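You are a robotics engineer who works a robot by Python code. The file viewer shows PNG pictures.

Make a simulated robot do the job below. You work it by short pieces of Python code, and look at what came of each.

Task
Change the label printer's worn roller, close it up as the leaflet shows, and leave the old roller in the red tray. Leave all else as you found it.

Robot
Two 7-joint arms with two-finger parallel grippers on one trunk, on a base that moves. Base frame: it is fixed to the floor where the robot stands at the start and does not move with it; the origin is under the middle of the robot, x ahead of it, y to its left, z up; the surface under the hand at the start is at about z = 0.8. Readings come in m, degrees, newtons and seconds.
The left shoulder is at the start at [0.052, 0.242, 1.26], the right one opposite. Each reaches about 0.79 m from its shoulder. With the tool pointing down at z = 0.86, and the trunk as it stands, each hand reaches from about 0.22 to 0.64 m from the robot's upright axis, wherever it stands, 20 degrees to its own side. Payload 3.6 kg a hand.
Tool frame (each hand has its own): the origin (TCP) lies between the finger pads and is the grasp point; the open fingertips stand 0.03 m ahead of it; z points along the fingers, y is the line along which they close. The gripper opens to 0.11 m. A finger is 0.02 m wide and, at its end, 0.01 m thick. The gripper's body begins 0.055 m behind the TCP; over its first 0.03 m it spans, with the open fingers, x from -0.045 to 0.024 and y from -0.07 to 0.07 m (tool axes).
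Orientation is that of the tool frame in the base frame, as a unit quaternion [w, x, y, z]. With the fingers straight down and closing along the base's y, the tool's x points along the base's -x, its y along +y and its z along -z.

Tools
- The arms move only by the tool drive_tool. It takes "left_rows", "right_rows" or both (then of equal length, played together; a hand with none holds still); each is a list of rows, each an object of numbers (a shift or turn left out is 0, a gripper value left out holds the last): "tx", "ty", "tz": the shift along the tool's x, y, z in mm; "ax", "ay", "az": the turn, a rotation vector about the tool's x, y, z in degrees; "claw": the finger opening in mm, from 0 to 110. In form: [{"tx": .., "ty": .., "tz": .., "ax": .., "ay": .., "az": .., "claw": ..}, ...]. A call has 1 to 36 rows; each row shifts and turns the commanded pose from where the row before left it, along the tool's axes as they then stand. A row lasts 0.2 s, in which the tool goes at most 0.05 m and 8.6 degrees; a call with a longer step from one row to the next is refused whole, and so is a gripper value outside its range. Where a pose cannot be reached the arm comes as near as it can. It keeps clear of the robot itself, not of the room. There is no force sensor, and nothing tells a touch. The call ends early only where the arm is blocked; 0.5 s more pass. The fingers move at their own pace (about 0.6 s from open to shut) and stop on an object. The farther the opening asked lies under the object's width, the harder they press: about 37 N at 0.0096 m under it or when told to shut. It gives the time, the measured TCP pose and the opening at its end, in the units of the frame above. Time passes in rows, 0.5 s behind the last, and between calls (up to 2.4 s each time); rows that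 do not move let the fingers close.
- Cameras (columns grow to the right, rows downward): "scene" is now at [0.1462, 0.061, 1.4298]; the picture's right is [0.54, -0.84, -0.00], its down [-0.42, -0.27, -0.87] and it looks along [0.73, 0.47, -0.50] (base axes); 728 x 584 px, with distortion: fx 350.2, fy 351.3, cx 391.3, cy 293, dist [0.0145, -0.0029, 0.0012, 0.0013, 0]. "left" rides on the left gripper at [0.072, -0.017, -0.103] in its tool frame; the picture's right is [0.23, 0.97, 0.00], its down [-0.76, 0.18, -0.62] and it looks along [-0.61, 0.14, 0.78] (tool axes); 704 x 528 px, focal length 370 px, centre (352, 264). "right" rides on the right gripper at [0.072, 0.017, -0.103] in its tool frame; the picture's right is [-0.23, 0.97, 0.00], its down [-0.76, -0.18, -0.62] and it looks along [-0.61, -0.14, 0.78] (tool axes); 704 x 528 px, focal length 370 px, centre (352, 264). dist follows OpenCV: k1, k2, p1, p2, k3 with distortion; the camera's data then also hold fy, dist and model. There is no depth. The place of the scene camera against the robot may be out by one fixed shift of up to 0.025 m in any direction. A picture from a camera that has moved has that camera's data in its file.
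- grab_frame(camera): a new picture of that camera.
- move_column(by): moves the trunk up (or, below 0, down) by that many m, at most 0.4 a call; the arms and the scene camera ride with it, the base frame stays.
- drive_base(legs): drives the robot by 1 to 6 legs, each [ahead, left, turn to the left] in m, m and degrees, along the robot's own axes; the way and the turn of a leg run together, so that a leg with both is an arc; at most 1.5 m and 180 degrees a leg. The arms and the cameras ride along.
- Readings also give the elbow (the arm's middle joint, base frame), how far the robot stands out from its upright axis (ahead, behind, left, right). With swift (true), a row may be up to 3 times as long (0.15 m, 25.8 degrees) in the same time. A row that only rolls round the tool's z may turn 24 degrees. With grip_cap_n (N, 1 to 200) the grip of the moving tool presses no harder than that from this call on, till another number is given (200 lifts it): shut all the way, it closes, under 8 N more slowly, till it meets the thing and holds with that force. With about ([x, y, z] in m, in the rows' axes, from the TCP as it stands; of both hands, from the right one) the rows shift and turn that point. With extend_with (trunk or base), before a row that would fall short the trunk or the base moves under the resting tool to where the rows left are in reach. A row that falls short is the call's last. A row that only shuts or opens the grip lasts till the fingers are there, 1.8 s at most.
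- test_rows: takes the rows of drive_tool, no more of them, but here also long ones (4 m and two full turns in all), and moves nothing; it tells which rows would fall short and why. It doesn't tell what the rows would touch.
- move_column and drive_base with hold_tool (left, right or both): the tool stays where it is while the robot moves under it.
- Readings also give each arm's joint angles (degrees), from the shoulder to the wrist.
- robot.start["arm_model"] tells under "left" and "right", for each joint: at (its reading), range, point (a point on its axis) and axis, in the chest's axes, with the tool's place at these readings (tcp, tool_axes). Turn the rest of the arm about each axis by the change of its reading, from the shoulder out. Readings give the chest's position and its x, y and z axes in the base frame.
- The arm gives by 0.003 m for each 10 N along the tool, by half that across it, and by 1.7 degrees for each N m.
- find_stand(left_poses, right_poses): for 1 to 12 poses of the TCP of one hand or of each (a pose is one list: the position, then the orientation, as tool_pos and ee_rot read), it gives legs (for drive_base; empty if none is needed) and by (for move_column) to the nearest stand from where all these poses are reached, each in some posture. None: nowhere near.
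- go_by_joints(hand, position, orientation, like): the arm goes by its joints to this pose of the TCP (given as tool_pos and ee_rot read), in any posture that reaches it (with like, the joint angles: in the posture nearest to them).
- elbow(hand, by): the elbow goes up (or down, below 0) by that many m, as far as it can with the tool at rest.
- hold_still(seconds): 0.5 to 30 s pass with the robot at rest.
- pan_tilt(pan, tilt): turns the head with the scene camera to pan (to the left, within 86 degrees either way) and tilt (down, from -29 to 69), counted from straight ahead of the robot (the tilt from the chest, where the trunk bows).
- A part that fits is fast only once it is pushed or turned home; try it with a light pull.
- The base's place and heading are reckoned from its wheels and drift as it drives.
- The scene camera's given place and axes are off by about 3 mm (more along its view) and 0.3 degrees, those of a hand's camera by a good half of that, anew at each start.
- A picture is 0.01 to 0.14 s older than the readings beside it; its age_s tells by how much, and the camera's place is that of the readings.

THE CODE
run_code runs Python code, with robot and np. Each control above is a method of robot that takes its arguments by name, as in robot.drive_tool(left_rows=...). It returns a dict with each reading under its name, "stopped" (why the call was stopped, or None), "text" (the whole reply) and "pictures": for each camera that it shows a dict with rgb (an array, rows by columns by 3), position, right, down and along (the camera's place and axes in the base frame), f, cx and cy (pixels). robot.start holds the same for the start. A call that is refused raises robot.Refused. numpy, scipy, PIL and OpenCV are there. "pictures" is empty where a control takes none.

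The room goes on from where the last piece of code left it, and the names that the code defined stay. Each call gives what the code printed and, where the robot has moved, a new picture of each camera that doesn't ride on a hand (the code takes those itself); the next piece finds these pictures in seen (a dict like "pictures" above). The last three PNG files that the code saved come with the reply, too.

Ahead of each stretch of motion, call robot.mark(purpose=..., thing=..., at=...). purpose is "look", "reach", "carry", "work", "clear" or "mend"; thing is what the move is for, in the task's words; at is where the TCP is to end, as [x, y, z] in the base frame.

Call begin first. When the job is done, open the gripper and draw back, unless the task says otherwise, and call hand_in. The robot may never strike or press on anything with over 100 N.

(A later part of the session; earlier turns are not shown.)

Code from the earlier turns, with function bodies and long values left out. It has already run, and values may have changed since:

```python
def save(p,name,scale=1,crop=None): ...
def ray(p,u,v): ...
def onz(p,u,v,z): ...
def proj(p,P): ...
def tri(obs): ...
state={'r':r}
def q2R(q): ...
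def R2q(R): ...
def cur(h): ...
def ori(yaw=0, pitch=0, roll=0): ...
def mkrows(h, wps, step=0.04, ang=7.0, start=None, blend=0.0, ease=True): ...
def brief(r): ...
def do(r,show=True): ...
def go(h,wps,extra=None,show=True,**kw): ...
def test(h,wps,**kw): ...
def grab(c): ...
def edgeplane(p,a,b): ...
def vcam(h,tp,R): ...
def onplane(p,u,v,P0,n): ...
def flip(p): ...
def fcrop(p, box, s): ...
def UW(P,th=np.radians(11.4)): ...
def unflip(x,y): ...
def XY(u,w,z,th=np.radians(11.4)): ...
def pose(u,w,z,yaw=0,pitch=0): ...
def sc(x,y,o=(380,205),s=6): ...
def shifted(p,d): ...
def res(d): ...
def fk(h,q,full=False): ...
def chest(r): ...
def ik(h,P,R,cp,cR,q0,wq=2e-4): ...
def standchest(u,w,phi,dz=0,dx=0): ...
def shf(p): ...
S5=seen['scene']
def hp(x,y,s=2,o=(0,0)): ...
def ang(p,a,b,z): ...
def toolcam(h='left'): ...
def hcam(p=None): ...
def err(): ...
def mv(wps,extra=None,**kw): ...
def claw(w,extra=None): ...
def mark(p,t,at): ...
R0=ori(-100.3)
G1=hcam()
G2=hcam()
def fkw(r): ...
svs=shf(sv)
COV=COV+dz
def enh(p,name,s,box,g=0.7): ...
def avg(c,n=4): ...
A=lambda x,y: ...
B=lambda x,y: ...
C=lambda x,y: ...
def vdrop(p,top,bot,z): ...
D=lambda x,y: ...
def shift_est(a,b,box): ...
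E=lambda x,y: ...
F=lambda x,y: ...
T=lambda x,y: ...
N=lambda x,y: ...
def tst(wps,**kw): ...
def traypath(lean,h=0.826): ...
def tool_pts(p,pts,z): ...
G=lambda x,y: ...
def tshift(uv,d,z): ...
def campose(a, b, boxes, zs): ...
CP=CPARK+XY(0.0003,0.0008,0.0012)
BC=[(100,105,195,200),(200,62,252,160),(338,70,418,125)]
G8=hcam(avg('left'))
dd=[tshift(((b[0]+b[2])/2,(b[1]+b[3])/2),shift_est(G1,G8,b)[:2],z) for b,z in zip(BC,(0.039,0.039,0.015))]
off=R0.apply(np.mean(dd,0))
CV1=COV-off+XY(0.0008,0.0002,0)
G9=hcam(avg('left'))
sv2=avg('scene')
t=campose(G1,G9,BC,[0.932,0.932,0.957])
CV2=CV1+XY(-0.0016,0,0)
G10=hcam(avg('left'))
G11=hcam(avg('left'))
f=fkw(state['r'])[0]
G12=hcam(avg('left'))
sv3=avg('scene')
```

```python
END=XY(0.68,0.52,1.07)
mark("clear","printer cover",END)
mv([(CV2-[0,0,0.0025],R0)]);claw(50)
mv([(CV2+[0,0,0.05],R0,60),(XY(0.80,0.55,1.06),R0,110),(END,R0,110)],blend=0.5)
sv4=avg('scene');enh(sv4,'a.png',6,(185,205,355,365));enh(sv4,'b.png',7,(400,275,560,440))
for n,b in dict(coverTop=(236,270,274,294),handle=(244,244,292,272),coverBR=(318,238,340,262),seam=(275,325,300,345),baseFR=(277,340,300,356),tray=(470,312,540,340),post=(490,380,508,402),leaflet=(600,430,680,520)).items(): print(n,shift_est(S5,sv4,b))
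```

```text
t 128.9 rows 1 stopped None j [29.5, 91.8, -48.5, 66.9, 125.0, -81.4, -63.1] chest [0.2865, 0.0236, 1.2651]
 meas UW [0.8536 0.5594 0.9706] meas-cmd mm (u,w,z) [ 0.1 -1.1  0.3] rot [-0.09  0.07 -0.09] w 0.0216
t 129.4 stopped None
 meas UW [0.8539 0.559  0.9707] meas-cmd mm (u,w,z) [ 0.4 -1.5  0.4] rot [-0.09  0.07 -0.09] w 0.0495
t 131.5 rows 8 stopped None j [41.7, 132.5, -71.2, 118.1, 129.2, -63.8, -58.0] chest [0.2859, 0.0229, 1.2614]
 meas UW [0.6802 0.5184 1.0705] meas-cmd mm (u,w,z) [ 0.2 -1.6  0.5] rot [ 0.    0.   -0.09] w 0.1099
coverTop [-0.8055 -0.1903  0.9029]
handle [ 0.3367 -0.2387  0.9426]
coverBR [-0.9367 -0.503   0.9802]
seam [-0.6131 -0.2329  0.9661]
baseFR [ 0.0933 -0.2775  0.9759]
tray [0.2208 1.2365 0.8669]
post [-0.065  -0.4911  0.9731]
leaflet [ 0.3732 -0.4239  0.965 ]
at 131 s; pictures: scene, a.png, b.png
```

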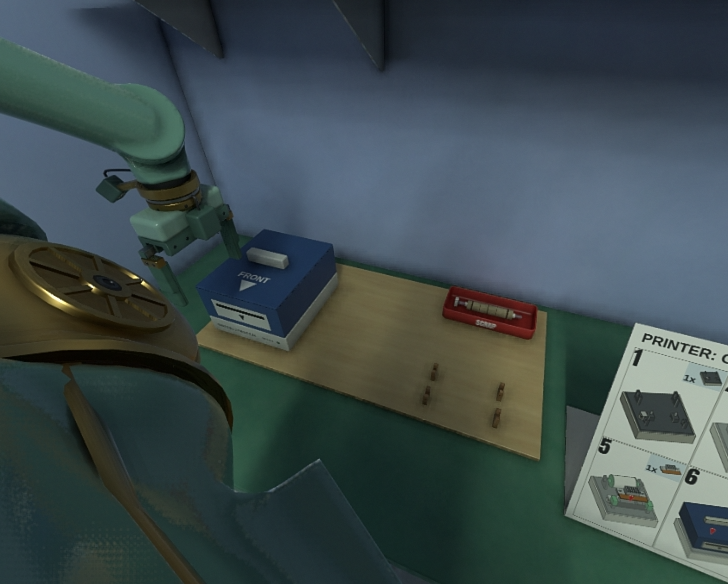

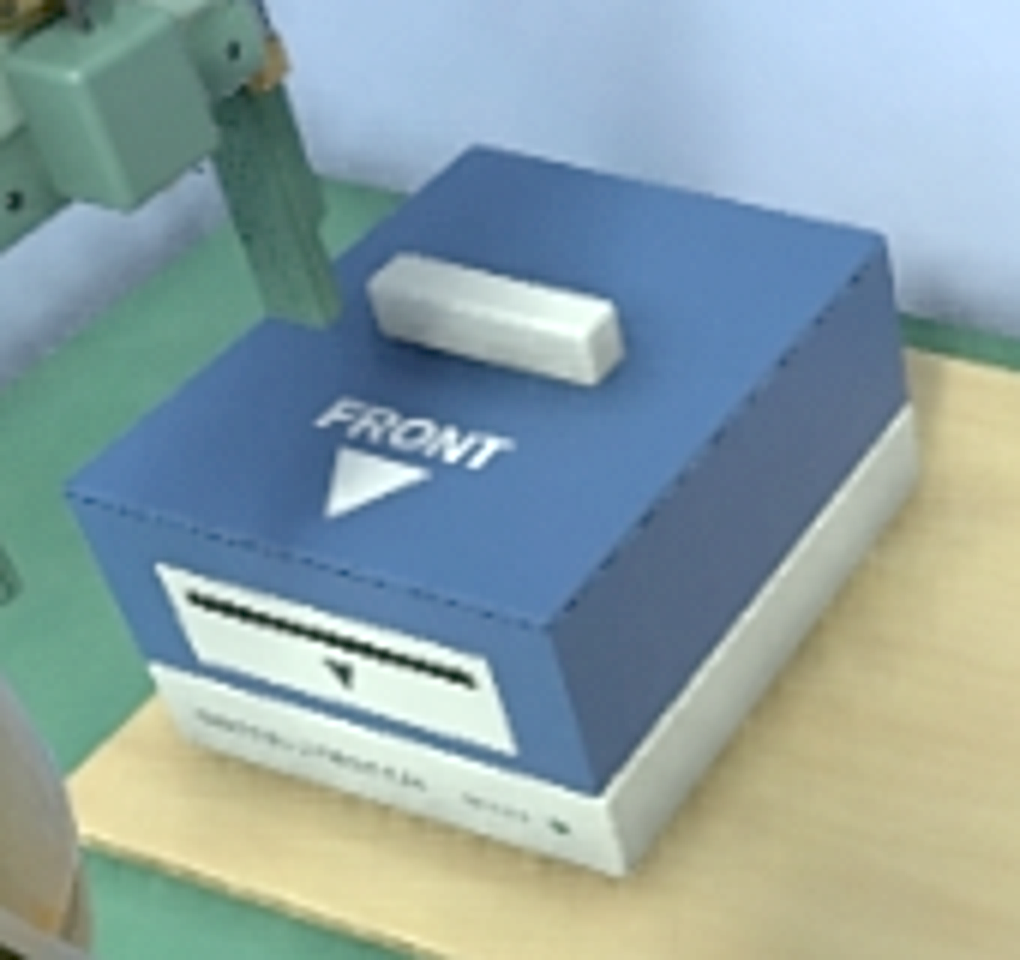

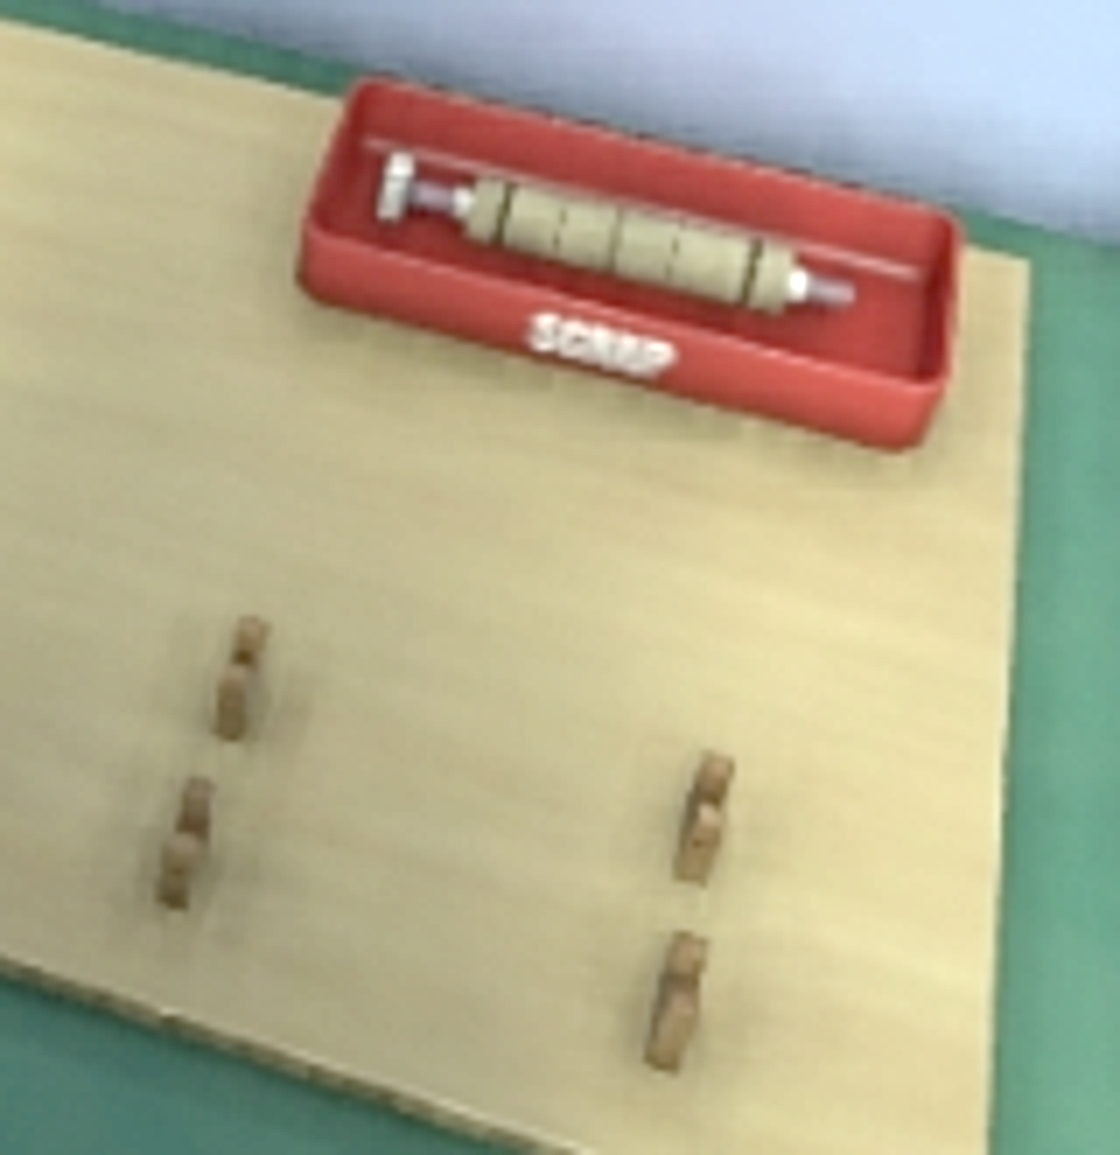

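```python
Z=hcam(avg('left'));enh(Z,'a.png',3,(330,0,704,330))
a,b=shf(S5),shf(sv4);print(a['position'],b['position'],a['along'],b['along'])
for n,(uv,z) in dict(coverTop=((255,282),.932),coverBR=((333,244),.932),baseFR=((288,351),.806),post=((499,392),.82)).items():
    X=onz(a,*uv,z);print(n,proj(b,X)[0]-uv)
```

```text
[0.3947 0.0241 1.393 ] [0.395  0.0238 1.3915] [ 0.732   0.1242 -0.6698] [ 0.7321  0.1242 -0.6698]
coverTop [-0.3935 -0.4802]
coverBR [-0.2308 -0.4744]
baseFR [-0.3276 -0.3464]
post [ 0.0083 -0.3157]
at 131 s; pictures: a.png
```

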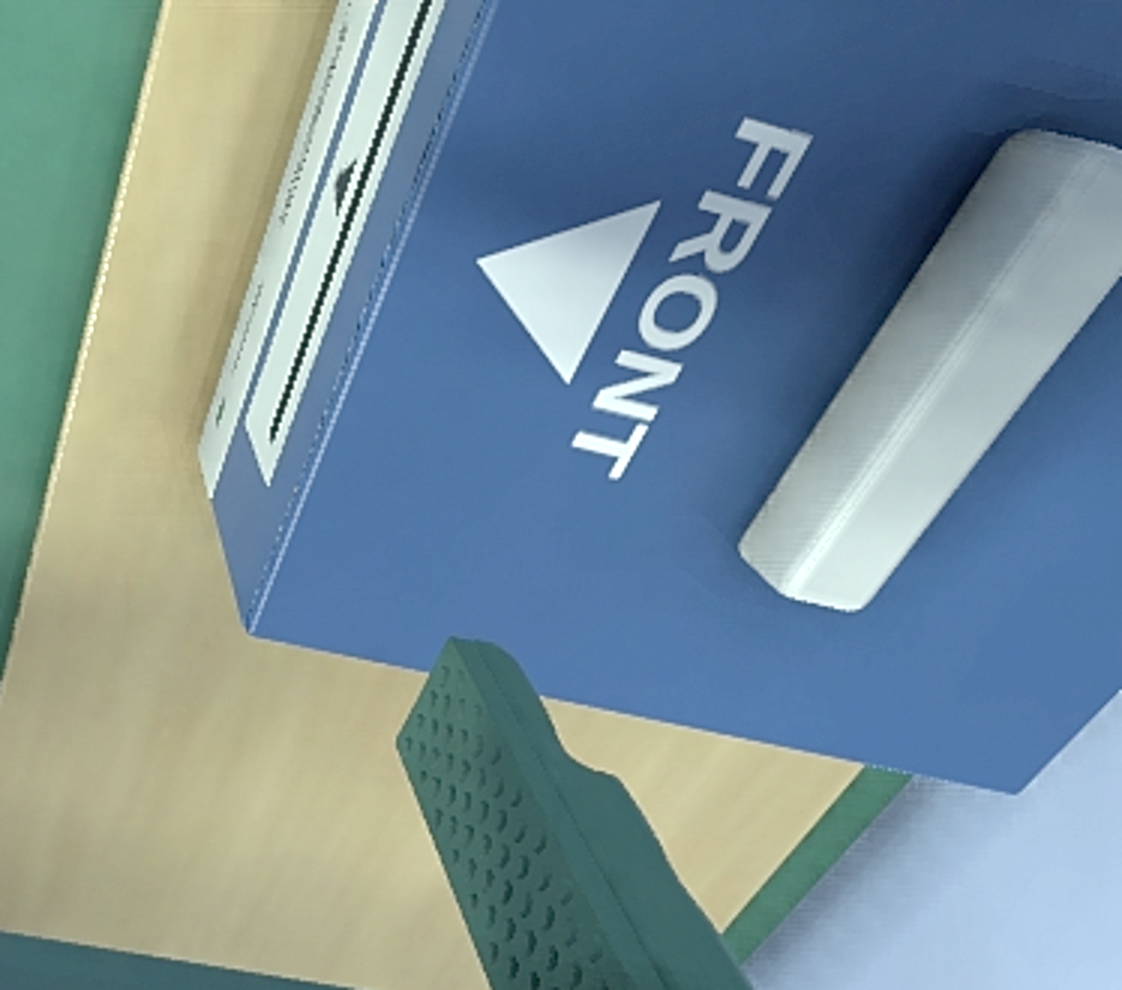

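Request:
hand_in()

```text
Handed in.
```

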